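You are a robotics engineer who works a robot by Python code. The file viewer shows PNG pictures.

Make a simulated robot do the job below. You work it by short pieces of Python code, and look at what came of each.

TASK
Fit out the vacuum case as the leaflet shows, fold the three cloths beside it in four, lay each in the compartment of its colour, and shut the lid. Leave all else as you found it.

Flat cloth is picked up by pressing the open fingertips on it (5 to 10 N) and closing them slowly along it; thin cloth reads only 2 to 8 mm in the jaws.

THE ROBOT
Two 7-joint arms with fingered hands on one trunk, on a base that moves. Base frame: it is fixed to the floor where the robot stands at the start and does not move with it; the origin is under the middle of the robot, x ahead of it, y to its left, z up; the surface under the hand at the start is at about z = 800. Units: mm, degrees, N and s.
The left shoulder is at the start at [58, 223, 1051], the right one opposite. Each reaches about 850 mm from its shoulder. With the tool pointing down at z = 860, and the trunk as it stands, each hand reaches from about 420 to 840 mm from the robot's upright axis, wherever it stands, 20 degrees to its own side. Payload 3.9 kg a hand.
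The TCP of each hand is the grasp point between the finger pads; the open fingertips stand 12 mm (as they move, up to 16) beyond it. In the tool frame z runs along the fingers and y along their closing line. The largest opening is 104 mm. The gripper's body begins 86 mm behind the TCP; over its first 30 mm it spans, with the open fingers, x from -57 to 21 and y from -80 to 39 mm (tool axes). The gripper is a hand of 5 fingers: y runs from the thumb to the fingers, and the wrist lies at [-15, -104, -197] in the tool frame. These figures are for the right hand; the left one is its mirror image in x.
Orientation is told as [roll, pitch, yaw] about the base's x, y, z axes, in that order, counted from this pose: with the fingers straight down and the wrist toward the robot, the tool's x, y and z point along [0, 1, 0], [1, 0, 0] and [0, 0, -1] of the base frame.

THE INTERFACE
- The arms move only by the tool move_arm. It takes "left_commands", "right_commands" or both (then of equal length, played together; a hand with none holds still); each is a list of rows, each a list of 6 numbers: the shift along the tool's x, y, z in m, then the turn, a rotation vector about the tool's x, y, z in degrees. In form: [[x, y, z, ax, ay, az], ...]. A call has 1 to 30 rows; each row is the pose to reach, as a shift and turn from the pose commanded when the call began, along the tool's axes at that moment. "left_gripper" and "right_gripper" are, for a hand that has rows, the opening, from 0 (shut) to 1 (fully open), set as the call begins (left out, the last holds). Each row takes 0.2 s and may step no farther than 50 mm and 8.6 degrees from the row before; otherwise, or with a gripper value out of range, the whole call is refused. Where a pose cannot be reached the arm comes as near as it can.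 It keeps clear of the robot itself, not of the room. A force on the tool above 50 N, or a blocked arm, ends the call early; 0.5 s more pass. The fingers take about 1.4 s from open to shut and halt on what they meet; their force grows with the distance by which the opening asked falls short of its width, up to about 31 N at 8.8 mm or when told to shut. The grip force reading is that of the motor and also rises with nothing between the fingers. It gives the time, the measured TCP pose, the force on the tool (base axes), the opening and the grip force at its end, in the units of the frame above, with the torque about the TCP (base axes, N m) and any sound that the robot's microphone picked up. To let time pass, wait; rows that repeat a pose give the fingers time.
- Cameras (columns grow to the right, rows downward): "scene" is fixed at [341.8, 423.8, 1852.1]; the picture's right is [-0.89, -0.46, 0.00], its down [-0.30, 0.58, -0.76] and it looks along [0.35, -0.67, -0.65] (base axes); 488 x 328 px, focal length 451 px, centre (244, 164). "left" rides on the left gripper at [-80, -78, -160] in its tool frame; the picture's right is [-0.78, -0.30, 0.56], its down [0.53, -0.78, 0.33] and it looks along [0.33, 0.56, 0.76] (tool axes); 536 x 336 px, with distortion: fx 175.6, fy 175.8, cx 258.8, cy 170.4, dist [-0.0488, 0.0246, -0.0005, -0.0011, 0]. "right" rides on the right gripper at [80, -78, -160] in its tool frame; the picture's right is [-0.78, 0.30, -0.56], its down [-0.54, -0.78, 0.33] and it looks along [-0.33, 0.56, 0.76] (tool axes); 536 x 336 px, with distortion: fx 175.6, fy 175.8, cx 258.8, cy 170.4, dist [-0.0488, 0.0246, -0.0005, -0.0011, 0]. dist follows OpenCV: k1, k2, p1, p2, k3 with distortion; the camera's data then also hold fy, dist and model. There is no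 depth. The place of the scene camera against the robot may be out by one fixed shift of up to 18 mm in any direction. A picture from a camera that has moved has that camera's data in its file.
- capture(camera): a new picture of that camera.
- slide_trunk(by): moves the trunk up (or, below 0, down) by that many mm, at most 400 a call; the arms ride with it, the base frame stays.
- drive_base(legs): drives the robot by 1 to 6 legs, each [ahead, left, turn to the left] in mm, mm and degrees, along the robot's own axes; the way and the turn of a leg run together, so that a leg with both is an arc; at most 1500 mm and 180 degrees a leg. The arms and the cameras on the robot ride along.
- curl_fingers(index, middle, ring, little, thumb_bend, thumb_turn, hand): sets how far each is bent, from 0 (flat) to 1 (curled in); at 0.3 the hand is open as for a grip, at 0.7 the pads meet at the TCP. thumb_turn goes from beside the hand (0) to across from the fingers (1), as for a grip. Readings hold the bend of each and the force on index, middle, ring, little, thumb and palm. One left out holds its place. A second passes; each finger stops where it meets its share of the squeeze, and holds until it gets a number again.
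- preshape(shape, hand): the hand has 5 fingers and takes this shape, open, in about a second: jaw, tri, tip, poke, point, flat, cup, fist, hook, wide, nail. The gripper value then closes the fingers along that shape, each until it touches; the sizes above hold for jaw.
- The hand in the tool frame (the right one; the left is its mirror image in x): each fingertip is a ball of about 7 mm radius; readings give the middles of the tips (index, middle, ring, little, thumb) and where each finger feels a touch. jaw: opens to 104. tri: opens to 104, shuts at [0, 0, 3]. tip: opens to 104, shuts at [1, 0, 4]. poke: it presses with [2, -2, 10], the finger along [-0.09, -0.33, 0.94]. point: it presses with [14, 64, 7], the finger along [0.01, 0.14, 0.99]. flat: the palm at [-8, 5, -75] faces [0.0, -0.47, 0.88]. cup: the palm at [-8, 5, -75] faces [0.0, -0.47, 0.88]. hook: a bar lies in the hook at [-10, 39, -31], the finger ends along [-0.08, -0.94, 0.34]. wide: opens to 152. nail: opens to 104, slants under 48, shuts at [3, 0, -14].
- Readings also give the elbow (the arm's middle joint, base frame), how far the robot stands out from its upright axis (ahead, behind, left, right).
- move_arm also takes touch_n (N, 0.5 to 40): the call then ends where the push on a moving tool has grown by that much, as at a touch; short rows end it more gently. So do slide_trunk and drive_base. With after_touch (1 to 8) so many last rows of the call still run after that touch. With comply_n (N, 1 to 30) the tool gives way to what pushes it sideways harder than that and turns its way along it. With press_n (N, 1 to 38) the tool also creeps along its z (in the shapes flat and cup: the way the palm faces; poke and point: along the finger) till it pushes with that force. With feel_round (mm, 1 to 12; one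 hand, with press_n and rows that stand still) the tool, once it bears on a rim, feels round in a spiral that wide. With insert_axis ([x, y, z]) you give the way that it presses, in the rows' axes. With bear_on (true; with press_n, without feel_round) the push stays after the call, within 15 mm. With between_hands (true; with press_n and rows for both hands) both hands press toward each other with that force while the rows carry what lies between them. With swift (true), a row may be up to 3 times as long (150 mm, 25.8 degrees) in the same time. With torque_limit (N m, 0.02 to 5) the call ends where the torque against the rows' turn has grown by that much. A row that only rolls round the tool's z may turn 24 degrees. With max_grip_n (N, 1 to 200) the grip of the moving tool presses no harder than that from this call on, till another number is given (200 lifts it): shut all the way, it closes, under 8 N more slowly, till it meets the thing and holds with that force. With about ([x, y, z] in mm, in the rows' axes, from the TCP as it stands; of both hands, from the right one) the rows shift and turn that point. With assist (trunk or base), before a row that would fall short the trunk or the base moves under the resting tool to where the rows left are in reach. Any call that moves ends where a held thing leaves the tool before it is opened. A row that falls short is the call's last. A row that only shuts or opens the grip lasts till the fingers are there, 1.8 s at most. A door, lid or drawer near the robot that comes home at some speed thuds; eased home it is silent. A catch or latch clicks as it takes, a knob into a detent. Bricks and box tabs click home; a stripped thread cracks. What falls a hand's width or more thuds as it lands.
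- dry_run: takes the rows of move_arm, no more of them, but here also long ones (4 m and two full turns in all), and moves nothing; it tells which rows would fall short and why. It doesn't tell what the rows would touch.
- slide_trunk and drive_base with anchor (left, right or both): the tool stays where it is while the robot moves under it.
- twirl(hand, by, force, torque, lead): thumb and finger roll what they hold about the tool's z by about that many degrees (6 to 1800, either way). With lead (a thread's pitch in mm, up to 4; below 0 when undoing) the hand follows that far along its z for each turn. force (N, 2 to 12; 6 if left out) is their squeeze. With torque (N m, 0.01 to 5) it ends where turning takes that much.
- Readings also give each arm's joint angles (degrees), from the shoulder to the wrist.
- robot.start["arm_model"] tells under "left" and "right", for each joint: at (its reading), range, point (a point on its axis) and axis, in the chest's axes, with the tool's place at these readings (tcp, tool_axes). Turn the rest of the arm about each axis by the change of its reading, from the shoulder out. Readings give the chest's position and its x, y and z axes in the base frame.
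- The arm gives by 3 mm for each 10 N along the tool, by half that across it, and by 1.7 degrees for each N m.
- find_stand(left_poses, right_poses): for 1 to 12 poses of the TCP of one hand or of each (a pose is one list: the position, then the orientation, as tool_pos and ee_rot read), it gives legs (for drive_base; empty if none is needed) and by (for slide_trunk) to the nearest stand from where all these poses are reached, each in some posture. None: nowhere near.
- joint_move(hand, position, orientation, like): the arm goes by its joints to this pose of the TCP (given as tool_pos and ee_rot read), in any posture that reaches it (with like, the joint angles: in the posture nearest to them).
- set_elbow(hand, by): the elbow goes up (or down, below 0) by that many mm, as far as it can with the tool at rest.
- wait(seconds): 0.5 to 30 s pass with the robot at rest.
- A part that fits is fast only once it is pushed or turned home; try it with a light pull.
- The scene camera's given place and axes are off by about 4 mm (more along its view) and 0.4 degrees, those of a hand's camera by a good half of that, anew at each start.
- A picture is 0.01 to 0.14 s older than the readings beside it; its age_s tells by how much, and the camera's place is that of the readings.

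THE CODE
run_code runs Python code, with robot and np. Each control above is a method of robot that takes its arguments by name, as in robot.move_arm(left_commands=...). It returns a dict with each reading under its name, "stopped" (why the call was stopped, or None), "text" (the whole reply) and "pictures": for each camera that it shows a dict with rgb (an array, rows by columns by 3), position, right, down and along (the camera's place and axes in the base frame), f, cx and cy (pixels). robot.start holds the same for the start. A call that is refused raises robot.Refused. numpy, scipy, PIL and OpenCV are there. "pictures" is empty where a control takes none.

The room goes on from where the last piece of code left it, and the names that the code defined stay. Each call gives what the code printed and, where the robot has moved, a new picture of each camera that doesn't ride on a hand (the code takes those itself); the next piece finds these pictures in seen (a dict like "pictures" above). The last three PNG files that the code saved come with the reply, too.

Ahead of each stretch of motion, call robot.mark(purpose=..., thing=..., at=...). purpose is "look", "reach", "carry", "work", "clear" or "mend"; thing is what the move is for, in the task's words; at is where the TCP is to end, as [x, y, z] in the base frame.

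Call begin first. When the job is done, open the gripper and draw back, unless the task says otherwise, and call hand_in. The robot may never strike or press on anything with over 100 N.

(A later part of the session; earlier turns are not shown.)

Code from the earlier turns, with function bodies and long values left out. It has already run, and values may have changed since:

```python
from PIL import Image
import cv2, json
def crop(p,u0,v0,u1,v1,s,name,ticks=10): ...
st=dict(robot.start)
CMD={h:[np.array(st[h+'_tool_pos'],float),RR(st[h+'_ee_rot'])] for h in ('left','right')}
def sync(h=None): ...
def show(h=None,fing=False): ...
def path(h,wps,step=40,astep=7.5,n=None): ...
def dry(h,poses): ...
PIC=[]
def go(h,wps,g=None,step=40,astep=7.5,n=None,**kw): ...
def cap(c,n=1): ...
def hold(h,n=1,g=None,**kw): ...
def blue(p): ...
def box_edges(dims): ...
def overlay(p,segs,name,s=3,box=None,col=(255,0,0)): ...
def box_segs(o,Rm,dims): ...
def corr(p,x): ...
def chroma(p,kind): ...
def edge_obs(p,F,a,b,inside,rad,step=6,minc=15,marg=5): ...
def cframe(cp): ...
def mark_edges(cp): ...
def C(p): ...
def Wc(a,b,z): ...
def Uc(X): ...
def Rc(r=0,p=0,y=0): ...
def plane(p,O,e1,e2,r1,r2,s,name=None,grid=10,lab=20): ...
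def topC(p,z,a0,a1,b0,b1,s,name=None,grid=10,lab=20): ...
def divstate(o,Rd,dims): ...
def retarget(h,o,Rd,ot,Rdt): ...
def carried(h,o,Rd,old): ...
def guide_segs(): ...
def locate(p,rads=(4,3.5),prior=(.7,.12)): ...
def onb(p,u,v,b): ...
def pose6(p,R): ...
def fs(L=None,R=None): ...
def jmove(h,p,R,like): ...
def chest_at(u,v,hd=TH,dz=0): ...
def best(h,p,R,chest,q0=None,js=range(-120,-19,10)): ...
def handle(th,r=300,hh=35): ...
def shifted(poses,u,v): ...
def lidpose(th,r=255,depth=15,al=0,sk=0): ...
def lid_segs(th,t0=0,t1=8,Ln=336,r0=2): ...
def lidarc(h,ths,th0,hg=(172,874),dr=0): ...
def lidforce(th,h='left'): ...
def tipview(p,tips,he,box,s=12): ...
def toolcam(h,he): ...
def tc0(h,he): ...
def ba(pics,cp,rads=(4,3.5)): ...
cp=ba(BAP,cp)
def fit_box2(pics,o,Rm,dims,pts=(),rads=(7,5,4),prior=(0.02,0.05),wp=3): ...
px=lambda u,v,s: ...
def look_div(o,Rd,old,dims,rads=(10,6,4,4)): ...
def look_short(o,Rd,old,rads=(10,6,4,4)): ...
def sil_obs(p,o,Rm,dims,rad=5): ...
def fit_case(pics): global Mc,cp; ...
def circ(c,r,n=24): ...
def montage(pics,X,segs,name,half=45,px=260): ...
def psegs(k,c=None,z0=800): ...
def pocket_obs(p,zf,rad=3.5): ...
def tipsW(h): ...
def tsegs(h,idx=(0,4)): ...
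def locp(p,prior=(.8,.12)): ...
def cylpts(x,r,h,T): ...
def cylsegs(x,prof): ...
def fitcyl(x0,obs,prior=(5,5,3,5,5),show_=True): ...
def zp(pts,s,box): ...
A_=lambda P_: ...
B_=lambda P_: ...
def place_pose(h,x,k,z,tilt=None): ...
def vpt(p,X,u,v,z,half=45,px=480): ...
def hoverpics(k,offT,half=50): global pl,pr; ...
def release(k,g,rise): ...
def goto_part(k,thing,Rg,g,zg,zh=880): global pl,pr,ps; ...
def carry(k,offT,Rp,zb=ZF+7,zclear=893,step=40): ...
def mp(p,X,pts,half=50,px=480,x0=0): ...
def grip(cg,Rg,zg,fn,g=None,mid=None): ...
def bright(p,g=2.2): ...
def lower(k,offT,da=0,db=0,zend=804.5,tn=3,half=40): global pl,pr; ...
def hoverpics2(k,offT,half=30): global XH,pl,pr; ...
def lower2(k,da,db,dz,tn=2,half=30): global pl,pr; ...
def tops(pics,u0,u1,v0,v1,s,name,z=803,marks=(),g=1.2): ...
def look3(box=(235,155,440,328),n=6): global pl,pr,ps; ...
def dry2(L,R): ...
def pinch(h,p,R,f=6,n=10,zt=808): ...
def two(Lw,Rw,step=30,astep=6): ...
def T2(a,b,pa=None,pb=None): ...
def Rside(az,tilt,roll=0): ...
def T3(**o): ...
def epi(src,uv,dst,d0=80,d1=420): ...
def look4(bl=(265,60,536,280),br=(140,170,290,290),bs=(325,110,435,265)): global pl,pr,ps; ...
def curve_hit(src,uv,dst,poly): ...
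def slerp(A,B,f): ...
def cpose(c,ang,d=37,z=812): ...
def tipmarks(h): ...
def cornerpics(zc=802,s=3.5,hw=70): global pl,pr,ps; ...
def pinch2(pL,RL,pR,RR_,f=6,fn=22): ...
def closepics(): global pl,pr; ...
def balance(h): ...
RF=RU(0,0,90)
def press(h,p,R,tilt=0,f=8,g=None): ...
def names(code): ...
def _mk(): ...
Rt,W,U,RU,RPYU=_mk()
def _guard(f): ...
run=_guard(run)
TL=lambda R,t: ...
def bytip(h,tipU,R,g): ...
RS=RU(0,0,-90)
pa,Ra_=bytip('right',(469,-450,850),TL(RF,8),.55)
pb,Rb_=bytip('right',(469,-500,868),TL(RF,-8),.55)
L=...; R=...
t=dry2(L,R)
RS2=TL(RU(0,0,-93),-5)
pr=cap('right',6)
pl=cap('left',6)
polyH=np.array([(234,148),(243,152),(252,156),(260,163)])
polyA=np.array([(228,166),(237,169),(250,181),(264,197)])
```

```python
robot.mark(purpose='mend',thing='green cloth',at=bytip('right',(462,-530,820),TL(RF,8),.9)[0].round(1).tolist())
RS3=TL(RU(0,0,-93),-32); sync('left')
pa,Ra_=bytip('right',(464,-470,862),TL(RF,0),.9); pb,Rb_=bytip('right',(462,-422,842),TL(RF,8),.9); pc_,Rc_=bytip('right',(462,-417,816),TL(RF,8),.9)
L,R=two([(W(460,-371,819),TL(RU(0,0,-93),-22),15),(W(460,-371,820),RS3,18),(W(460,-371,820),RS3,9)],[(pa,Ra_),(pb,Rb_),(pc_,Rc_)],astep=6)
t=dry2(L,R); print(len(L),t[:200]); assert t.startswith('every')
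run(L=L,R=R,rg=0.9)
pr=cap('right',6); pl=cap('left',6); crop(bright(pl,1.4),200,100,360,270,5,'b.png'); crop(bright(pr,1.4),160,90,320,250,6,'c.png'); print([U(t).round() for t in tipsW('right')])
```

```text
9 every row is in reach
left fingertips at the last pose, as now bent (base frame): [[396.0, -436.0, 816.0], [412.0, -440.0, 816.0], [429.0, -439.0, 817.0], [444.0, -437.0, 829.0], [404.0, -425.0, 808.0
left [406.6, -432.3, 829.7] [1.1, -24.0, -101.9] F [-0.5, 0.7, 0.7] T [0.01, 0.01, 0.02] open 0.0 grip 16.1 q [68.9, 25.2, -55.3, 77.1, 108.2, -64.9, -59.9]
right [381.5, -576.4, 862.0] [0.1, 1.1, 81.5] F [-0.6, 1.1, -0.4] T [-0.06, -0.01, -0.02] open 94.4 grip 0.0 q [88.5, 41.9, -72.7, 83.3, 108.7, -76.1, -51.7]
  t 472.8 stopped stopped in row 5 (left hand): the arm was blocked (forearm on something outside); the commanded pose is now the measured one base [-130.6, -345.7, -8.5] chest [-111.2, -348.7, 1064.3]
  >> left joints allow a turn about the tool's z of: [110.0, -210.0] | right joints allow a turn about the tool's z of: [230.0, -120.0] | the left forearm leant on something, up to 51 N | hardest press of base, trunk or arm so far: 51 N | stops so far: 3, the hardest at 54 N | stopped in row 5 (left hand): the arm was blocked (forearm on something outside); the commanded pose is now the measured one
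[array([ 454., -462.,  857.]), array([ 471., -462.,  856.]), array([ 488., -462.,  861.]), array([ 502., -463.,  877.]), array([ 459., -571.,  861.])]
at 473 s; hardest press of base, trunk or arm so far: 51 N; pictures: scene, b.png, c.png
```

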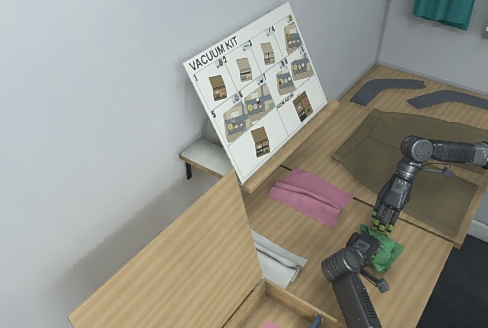

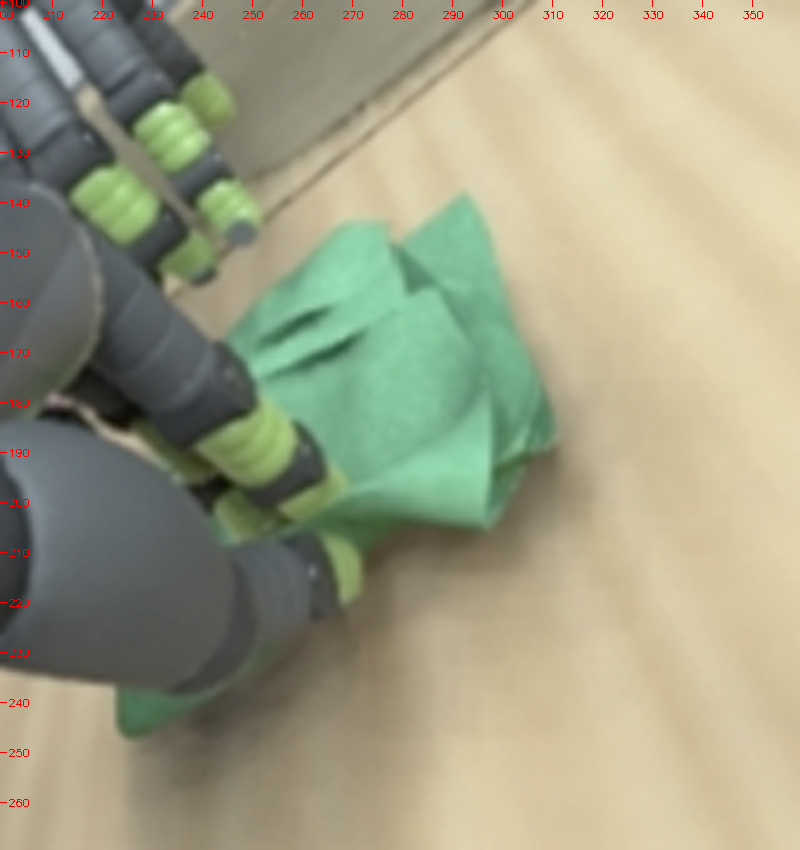

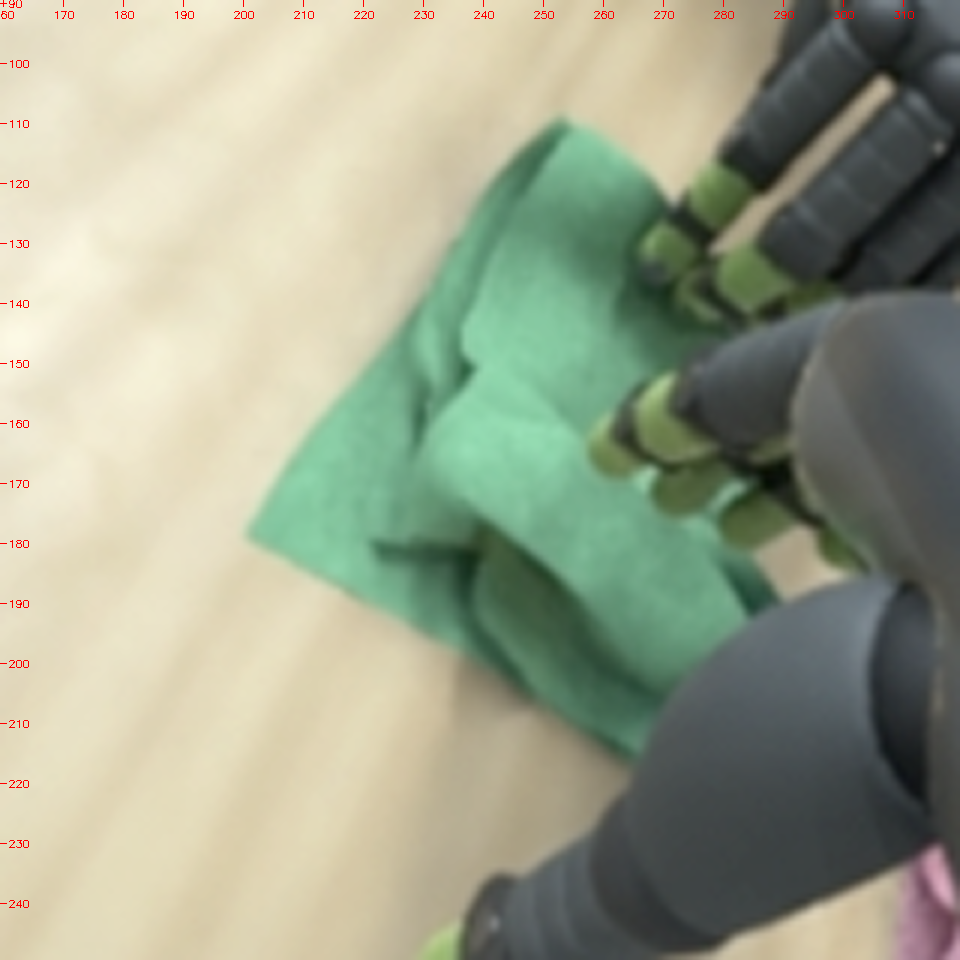

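```python
import inspect
sync(); show(None,True)
ps=cap('scene',6); pl=cap('left',6); pr=cap('right',6)
Image.fromarray(cv2.resize(bright(ps,1.2)['rgb'],None,fx=2.5,fy=2.5,interpolation=cv2.INTER_CUBIC)).save('a.png')
Image.fromarray(cv2.resize(bright(pl,1.3)['rgb'],None,fx=2,fy=2,interpolation=cv2.INTER_CUBIC)).save('b.png')
Image.fromarray(cv2.resize(bright(pr,1.3)['rgb'],None,fx=2,fy=2,interpolation=cv2.INTER_CUBIC)).save('c.png')
print({k:v for k,v in st.items() if 'elbow' in k or 'joint' in k})
print([ (i,p['cam'],round(p['t'],1)) for i,p in enumerate(PIC)][-30:])
```

```text
left [406.6, -432.3, 829.7] [1.1, -24.0, -101.9] F [-0.5, 0.7, 0.7] T [0.01, 0.01, 0.02] open 0.0 grip 16.1 q [68.9, 25.2, -55.3, 77.1, 108.2, -64.9, -59.9]
   tips [[-5.1, 1.7, 3.6], [11.4, 3.3, 5.5], [27.9, 0.0, 1.5], [42.3, 0.8, -11.9], [1.3, -12.3, 4.8]] ff [0.0, 0.1, 0.0, 0.1, 0.1, 0.1] bend [0.7, 0.71, 0.72, 0.72, 0.7, 1.0]
right [381.5, -576.4, 862.0] [0.1, 1.1, 81.5] F [-0.6, 1.1, -0.4] T [-0.06, -0.01, -0.02] open 94.4 grip 0.0 q [88.5, 41.9, -72.7, 83.3, 108.7, -76.1, -51.7]
   tips [[6.0, 54.3, 3.8], [-10.9, 54.0, 4.6], [-27.7, 54.1, -0.2], [-41.8, 52.6, -16.5], [0.7, -54.5, 2.4]] ff [0.0, 0.0, 0.0, 0.0, 0.0, 0.1] bend [0.34, 0.34, 0.34, 0.36, 0.33, 0.98]
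  t 472.8 stopped stopped in row 5 (left hand): the arm was blocked (forearm on something outside); the commanded pose is now the measured one base [-130.6, -345.7, -8.5] chest [-111.2, -348.7, 1064.3]
{'left_joint angles': [68.9, 25.2, -55.3, 77.1, 108.2, -64.9, -59.9], 'left_elbow': [241.7, -49.7, 914.7], 'right_joint angles': [88.5, 41.9, -72.7, 83.3, 108.7, -76.1, -51.7], 'right_elbow': [113.4, -813.9, 1015.9], "right joints allow a turn about the tool's z of": [230.0, -120.0], "left joints allow a turn about the tool's z of": [110.0, -210.0]}
[(240, 'left', 440.6), (241, 'scene', 440.6), (242, 'right', 447.4), (243, 'left', 447.4), (244, 'right', 449.0), (245, 'left', 449.0), (246, 'right', 450.6), (247, 'left', 450.6), (248, 'right', 453.7), (249, 'left', 453.7), (250, 'scene', 453.7), (251, 'right', 456.2), (252, 'left', 456.2), (253, 'right', 456.2), (254, 'left', 456.2), (255, 'scene', 456.2), (256, 'right', 459.5), (257, 'left', 459.5), (258, 'right', 461.8), (259, 'left', 461.8), (260, 'right', 465.2), (261, 'left', 465.2), (262, 'scene', 465.2), (263, 'right', 470.5), (264, 'left', 470.5), (265, 'right', 472.8), (266, 'left', 472.8), (267, 'scene', 472.8), (268, 'left', 472.8), (269, 'right', 472.8)]
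at 473 s; hardest press of base, trunk or arm so far: 51 N; pictures: a.png, b.png, c.png
```

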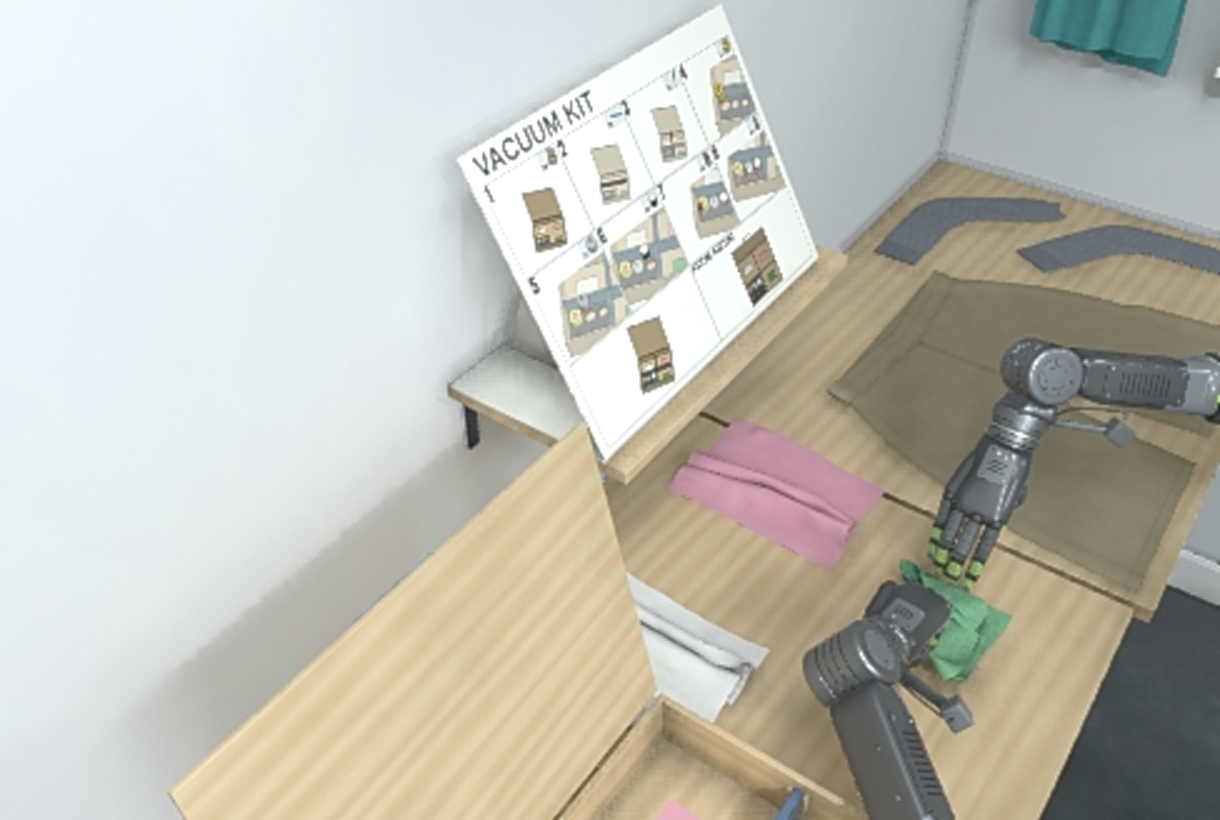

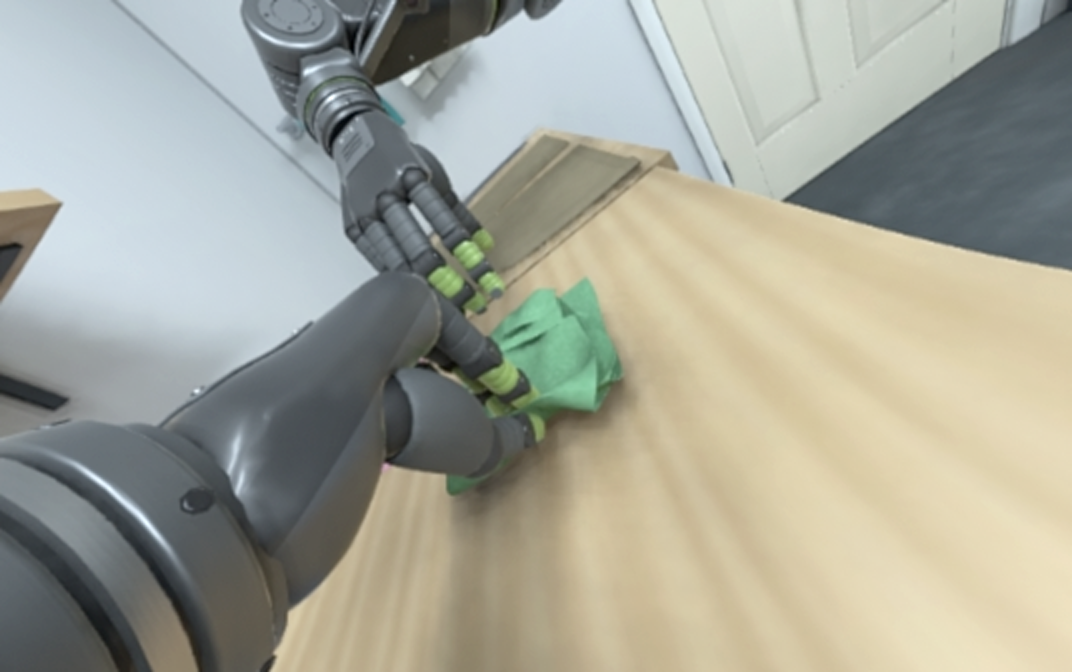

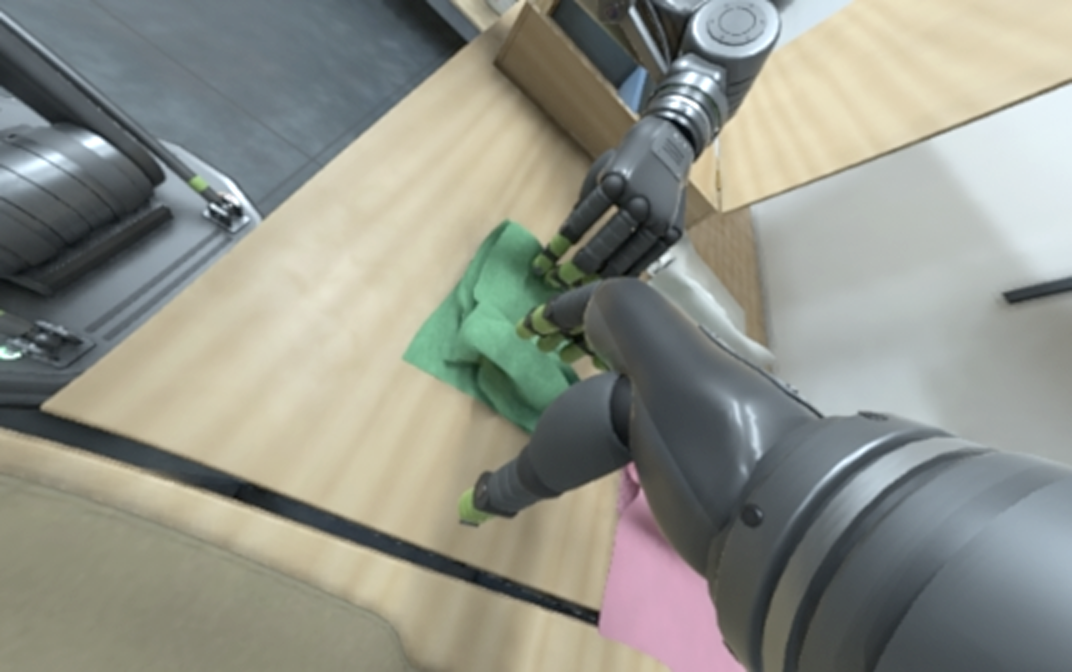

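```python
print(U(np.array(st['left_elbow'])))
a=PIC[262]['rgb'].astype(float); b=ps['rgb'].astype(float)
d=np.clip(128+3*(b*a.mean()/b.mean()-a),0,255).astype(np.uint8)
Image.fromarray(cv2.resize(np.hstack([PIC[262]['rgb'][160:,60:400],d[160:,60:400]]),None,fx=2.2,fy=2.2,interpolation=cv2.INTER_CUBIC)).save('a.png')
tops([pr,pl,ps],370,560,-540,-330,3,'b.png',z=815)
cr=cv2.resize(bright(pr,1.4)['rgb'][95:235,185:325],None,fx=5,fy=5,interpolation=cv2.INTER_CUBIC)
cl=cv2.resize(bright(pl,1.4)['rgb'][120:260,200:340],None,fx=5,fy=5,interpolation=cv2.INTER_CUBIC)
Image.fromarray(np.hstack([cr,cl])).save('c.png')
```

```text
[246.31757302 -14.7184654  914.7       ]
at 473 s; hardest press of base, trunk or arm so far: 51 N; pictures: a.png, b.png, c.png
```

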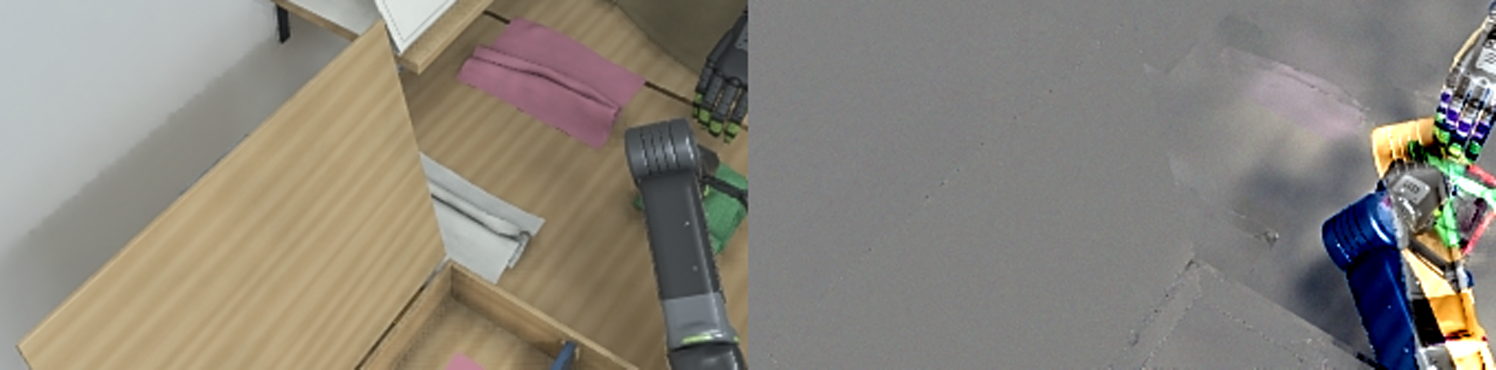

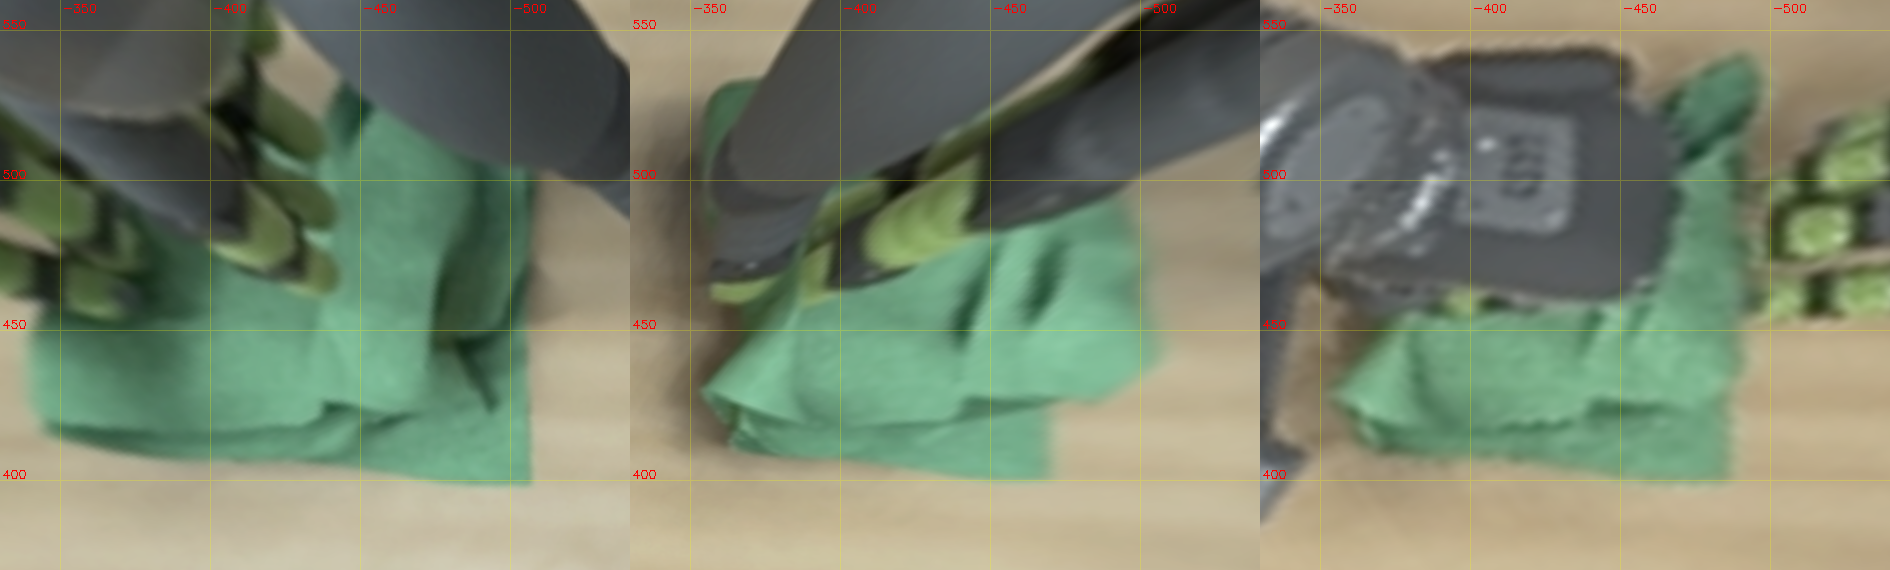

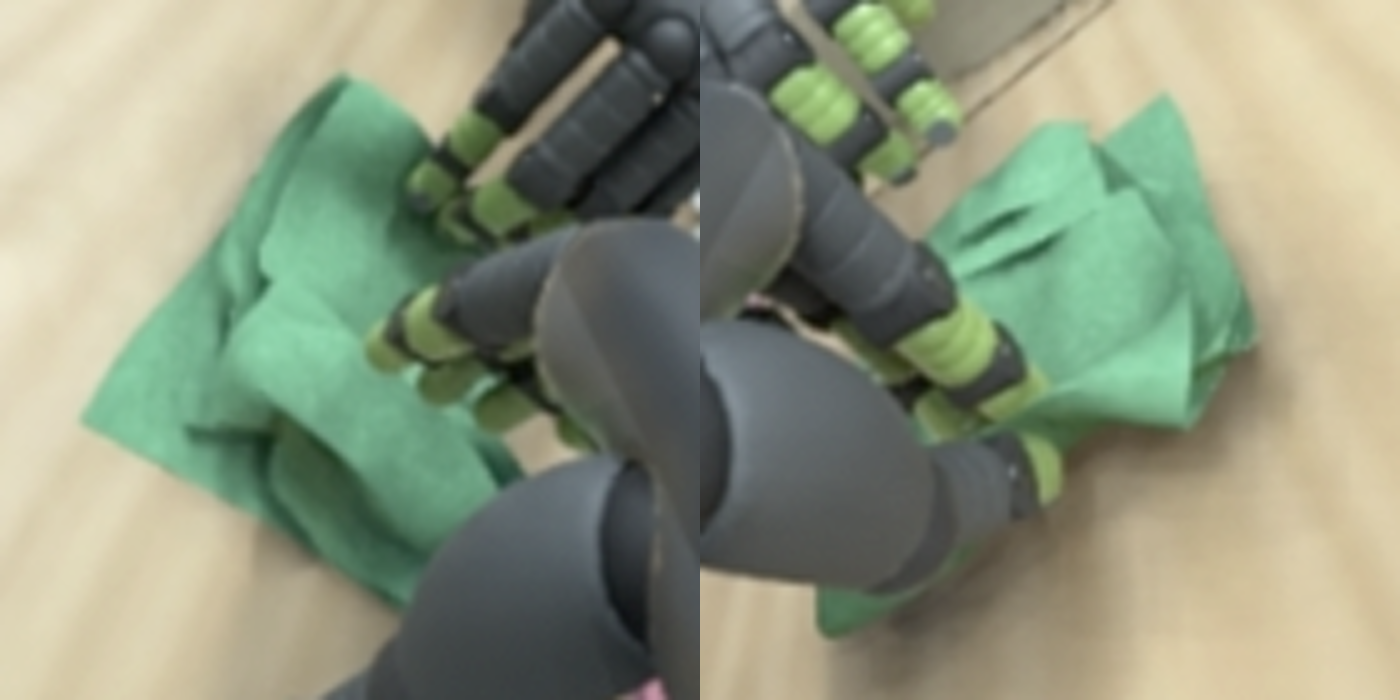

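```python
Rk=TL(RU(0,0,90),1.5)
print(Rk@np.array([0,1,0]))
p1,_=bytip('right',(463,-425,840),Rk,0.9); p2,_=bytip('right',(463,-423,822),Rk,0.9)
P=path('right',[(p1,Rk,15),(p2,Rk,9)])
print(dry('right',P)); print(U(p1),U(p2))
```

```text
[ 0.14258006  0.98943706 -0.02617695]
every row is in reach
right fingertips at the last pose, as now bent (base frame): [[389.0, -483.0, 821.0], [406.0, -486.0, 821.0], [423.0, -488.0, 825.0], [437.0, -491.0, 841.0], [380.0, -592.0, 825.0]]
[ 460.5        -478.67685629  845.40694912] [ 460.5        -476.67685629  827.40694912]
at 473 s; hardest press of base, trunk or arm so far: 51 N; pictures: scene
```

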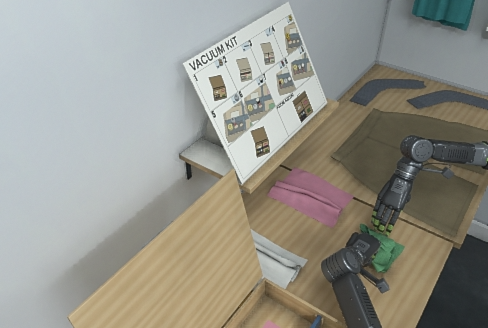

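```python
robot.mark(purpose='mend',thing='green cloth (turned-back hem)',at=list(map(float,p2)))
run(R=P,touch_n=4); show(None,True); closepics()
```

```text
right [387.2, -537.2, 825.4] [0.1, 1.5, 81.9] F [0.4, 0.2, 0.2] T [0.0, 0.03, 0.04] open 94.4 grip 0.0 q [85.4, 37.1, -74.0, 82.9, 104.7, -72.1, -49.7]
  t 475.5 stopped None base [-130.6, -345.8, -8.5] chest [-110.8, -348.6, 1064.3]
  >> right joints allow a turn about the tool's z of: [210.0, -120.0] | hardest press of base, trunk or arm so far: 51 N | stops so far: 3, the hardest at 54 N
left [406.6, -432.5, 828.3] [1.0, -24.1, -101.8] F [1.3, -0.6, -1.5] T [0.03, -0.03, 0.01] open 0.0 grip 15.8 q [68.8, 25.2, -55.3, 77.1, 108.2, -64.9, -59.9]
   tips [[-5.1, 1.7, 3.6], [11.4, 3.3, 5.5], [27.9, 0.0, 1.5], [42.3, 0.8, -11.9], [1.3, -12.3, 4.8]] ff [0.0, 0.1, 0.0, 0.1, 0.0, 0.0] bend [0.7, 0.71, 0.72, 0.72, 0.7, 1.0]
right [387.2, -537.2, 825.4] [0.1, 1.5, 81.9] F [0.4, 0.2, 0.2] T [0.0, 0.03, 0.04] open 94.4 grip 0.0 q [85.4, 37.1, -74.0, 82.9, 104.7, -72.1, -49.7]
   tips [[6.0, 54.3, 3.8], [-10.9, 54.0, 4.6], [-27.7, 54.1, -0.2], [-41.8, 52.6, -16.5], [0.7, -54.5, 2.4]] ff [0.0, 0.1, 0.0, 0.0, 0.0, 0.1] bend [0.34, 0.34, 0.34, 0.36, 0.33, 0.98]
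  t 475.5 stopped None base [-130.6, -345.8, -8.5] chest [-110.8, -348.6, 1064.3]
at 476 s; hardest press of base, trunk or arm so far: 51 N; pictures: scene, a.png
```

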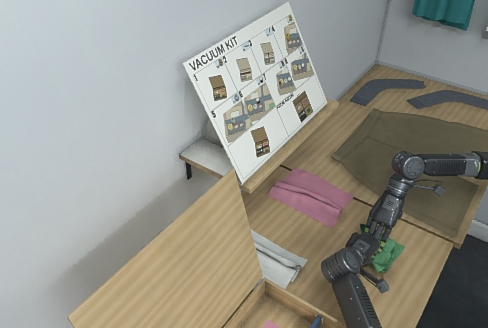

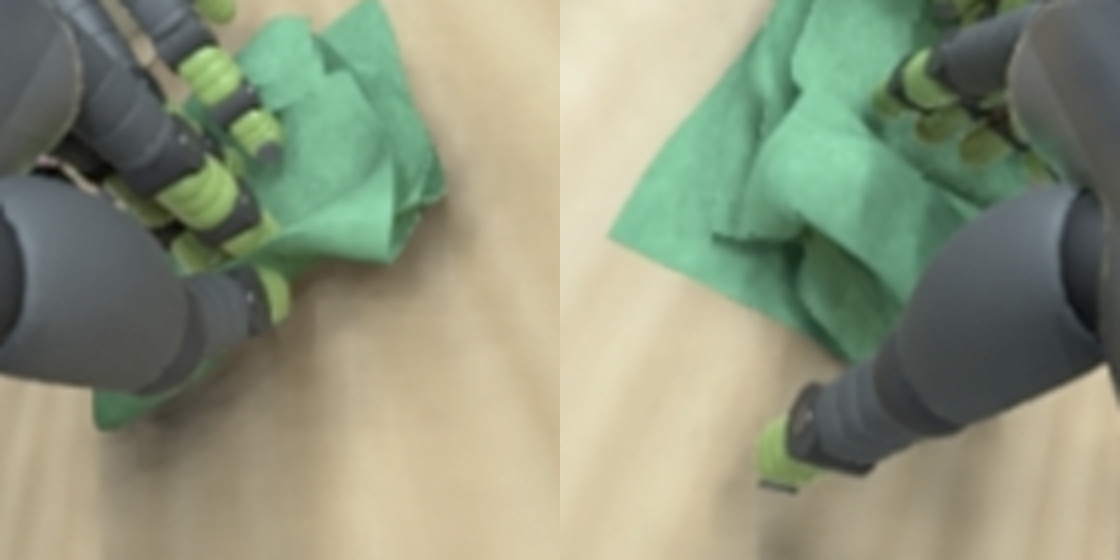

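```python
p3,_=bytip('right',(463,-423,816),Rk,0.9)
pe,_=bytip('right',(463,-535,816),Rk,0.5)
robot.mark(purpose='mend',thing='green cloth (turned-back hem)',at=list(map(float,pe)))
P=path('right',[(p3,Rk,6)])+[(p3,Rk)]*2
run(R=P,press_n=2); print(tipsW('right') if 'tipsW' in globals() else '')
z=CMD['right'][0][2]; pe[2]=z
go('right',[(pe,Rk,11)],g=0.5,press_n=2); show(None,True); closepics()
```

```text
right [387.7, -536.8, 818.5] [0.1, 1.5, 81.9] F [-0.4, 0.3, 0.4] T [-0.04, 0.0, -0.02] open 94.4 grip 0.0 q [84.6, 37.0, -74.2, 82.7, 104.2, -71.4, -50.1]
  t 476.3 stopped None base [-130.6, -345.8, -8.5] chest [-111.1, -348.7, 1064.4]
  >> right joints allow a turn about the tool's z of: [210.0, -120.0] | hardest press of base, trunk or arm so far: 51 N | stops so far: 3, the hardest at 54 N
[array([ 389.38763899, -482.3120049 ,  813.29036804]), array([ 406.07231562, -485.0114377 ,  812.46901054]), array([ 422.74466301, -487.15715101,  817.23542923]), array([ 436.58089041, -490.21060134,  833.54448353]), array([ 379.31750424, -590.70074511,  817.52869107])]
right [374.1, -627.7, 816.2] [0.1, 1.4, 82.0] F [0.7, 0.0, 0.5] T [0.01, 0.01, 0.02] open 51.0 grip 0.1 q [81.9, 46.2, -70.1, 80.6, 107.8, -76.8, -60.9]
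  t 478.7 stopped None base [-130.6, -345.8, -8.5] chest [-111.3, -349.2, 1064.4]
  >> right joints allow a turn about the tool's z of: [210.0, -120.0] | hardest press of base, trunk or arm so far: 51 N | stops so far: 3, the hardest at 54 N
left [406.5, -432.8, 828.2] [1.0, -24.1, -101.8] F [-0.3, 0.0, -0.8] T [0.01, 0.02, -0.01] open 0.0 grip 15.7 q [68.8, 25.2, -55.2, 77.0, 108.2, -64.9, -60.0]
   tips [[-5.1, 1.7, 3.6], [11.4, 3.3, 5.5], [27.9, 0.0, 1.5], [42.3, 0.8, -11.9], [1.3, -12.3, 4.8]] ff [0.1, 0.0, 0.0, 0.0, 0.0, 0.0] bend [0.7, 0.71, 0.72, 0.72, 0.7, 1.0]
right [374.1, -627.7, 816.2] [0.1, 1.4, 82.0] F [0.7, 0.0, 0.5] T [0.01, 0.01, 0.02] open 51.0 grip 0.1 q [81.9, 46.2, -70.1, 80.6, 107.8, -76.8, -60.9]
   tips [[5.9, 33.1, 3.8], [-11.7, 32.3, 4.6], [-28.1, 33.3, 0.4], [-42.5, 36.2, -11.6], [-0.1, -34.2, 3.0]] ff [0.0, 0.0, 0.0, 0.0, 0.1, 0.0] bend [0.5, 0.5, 0.5, 0.5, 0.5, 1.0]
  t 478.7 stopped None base [-130.6, -345.8, -8.5] chest [-111.3, -349.2, 1064.4]
at 479 s; hardest press of base, trunk or arm so far: 51 N; pictures: scene, a.png
```

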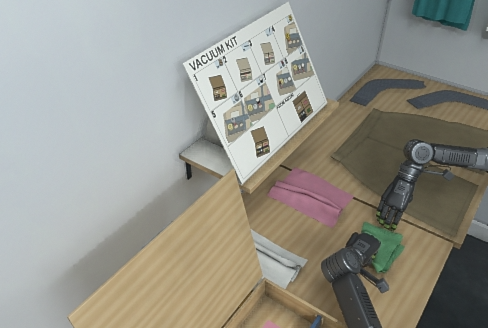

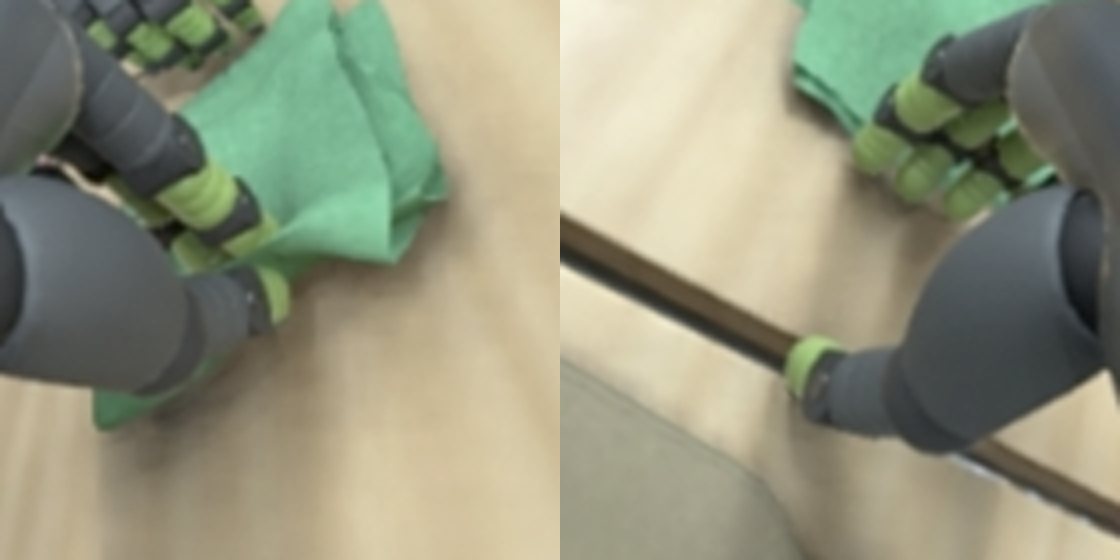

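```python
pe=W(500,-570,920)
robot.mark(purpose='clear',thing='green cloth',at=list(map(float,pe)))
p=CMD['right'][0]
go('right',[(p+np.array([0,0,25]),None,25),(pe,RU(0,0,70))],g=0.46)
ps=cap('scene',6); pl=cap('left',6); pr=cap('right',6)
tops([pr,pl,ps],370,560,-550,-330,2.8,'b.png',z=808)
Image.fromarray(cv2.resize(bright(pr,1.3)['rgb'],None,fx=2,fy=2,interpolation=cv2.INTER_CUBIC)).save('c.png')
```

```text
right [413.1, -636.4, 919.3] [0.1, 0.4, 61.2] F [0.3, 0.1, 0.3] T [-0.03, 0.02, 0.01] open 47.2 grip 0.0 q [92.9, 45.6, -68.8, 79.0, 104.6, -76.3, -37.9]
  t 479.8 stopped None base [-130.6, -345.8, -8.5] chest [-111.5, -348.9, 1064.7]
  >> right joints allow a turn about the tool's z of: [210.0, -70.0] | hardest press of base, trunk or arm so far: 51 N | stops so far: 3, the hardest at 54 N
at 480 s; hardest press of base, trunk or arm so far: 51 N; pictures: scene, b.png, c.png
```

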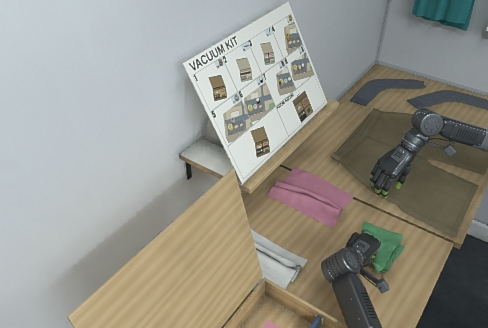

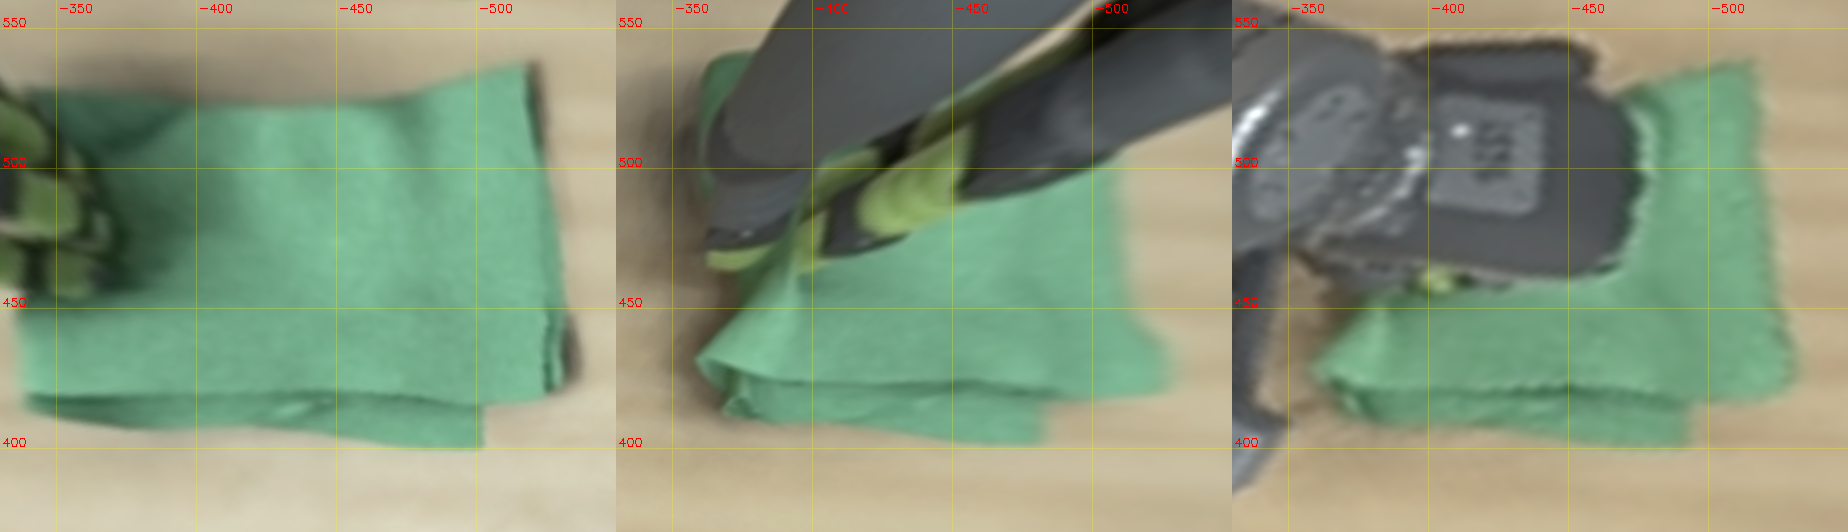

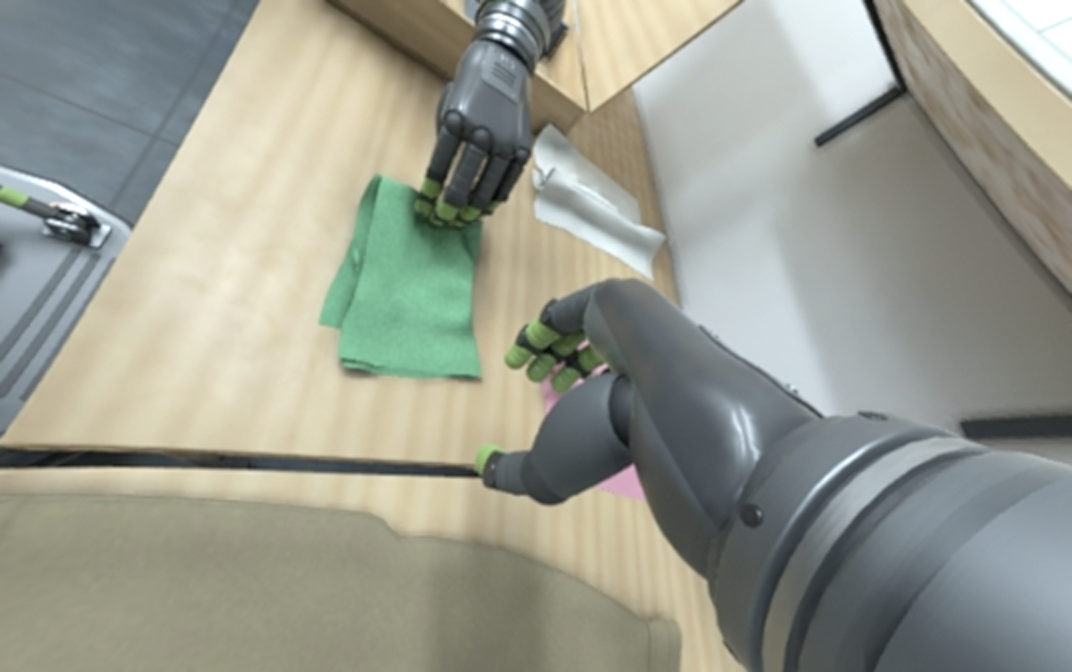

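```python
print(RPYU(CMD['left'][1]),U(CMD['left'][0]))
Rl=RU(0,0,-93)
print(Wc(-82,-110,807),U(Wc(-82,-110,807)),U(Wc(-160,-215.5,807)),U(Wc(-4,-4.5,807)),cp)
wp=[(W(460,-385,870),TL(Rl,-14)),(W(445,-370,950),TL(Rl,-4)),(W(420,-300,1015),Rl)]
wp2=[(W(400,-200,1035),Rl),(W(397,-120,1020),Rl),(W(397,-60,980),Rl),(W(397,-10,925),Rl),(W(397,25,880),Rl),(W(397,48,850),Rl),(W(397,52,830),Rl)]
print(RPYU(TL(Rl,-24)))
P=path('left',wp+wp2); print(len(P)); print(dry('left',P))
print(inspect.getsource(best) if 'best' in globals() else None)
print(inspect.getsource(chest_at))
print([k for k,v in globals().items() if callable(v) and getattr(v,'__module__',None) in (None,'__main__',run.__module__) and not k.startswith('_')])
```

```text
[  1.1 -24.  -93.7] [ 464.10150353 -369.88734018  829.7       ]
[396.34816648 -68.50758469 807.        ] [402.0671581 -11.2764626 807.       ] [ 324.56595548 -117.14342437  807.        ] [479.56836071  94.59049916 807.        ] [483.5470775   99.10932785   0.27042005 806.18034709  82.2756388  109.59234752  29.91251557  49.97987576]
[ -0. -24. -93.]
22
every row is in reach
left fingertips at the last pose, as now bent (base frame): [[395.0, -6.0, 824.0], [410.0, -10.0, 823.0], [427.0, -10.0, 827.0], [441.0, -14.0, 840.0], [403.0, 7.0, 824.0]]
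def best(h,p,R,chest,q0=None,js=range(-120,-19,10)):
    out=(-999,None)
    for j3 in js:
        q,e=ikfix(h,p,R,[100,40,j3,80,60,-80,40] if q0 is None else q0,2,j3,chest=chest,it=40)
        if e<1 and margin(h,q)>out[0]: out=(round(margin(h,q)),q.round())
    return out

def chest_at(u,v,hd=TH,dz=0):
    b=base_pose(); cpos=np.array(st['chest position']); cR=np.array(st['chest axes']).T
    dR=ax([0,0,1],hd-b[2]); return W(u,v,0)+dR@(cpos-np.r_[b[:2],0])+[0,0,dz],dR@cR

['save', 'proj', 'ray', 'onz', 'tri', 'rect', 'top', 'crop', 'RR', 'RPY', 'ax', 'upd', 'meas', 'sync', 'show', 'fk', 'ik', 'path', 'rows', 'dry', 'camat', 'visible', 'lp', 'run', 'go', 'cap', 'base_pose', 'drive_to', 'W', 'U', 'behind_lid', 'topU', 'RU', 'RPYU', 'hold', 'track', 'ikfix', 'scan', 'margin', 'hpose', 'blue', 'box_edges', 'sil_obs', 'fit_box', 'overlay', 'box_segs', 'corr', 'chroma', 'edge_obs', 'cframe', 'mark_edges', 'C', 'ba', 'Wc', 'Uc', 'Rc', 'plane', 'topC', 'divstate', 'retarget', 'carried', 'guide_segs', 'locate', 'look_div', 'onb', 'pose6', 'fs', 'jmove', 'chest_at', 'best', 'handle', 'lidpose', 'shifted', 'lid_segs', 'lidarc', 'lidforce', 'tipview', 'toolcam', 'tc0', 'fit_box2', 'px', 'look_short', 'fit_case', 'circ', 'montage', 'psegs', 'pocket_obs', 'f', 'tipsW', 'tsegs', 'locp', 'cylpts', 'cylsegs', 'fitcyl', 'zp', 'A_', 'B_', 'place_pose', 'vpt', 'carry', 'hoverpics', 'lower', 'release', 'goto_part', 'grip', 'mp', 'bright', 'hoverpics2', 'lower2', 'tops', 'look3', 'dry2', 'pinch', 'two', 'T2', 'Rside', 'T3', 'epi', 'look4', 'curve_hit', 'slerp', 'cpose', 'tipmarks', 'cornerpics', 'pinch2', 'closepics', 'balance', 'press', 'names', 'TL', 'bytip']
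at 480 s; hardest press of base, trunk or arm so far: 51 N; pictures: scene
```

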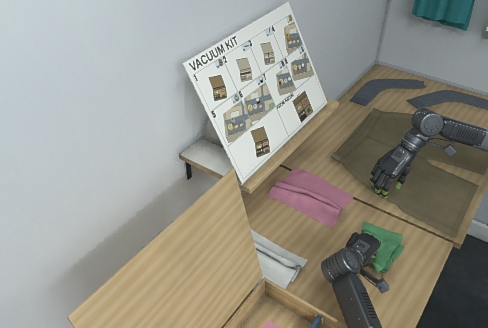

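```python
robot.mark(purpose='carry',thing='green cloth',at=list(map(float,W(397,52,830))))
go('left',[(W(460,-385,870),TL(Rl,-14),25),(W(445,-370,950),TL(Rl,-4),30),(W(420,-300,1015),Rl,35)])
ps=cap('scene',6); pl=cap('left',6); pr=cap('right',6)
Image.fromarray(np.vstack([cv2.resize(bright(p,1.3)['rgb'],None,fx=2,fy=2,interpolation=cv2.INTER_CUBIC) for p in(pl,pr)])).save('c.png')
print(st['left_elbow'])
```

```text
left [373.4, -355.2, 1014.9] [0.0, 0.0, -101.2] F [-0.1, -0.7, 0.1] T [-0.01, 0.03, 0.03] open 0.0 grip 15.9 q [96.9, 29.4, -57.8, 85.7, 107.1, -90.2, -32.1]
  t 481.9 stopped None base [-130.6, -345.8, -8.5] chest [-112.6, -348.4, 1064.3]
  >> left joints allow a turn about the tool's z of: [70.0, -220.0] | hardest press of base, trunk or arm so far: 51 N | stops so far: 3, the hardest at 54 N
[271.1, -33.8, 1063.3]
at 484 s; hardest press of base, trunk or arm so far: 51 N; pictures: scene, c.png
```

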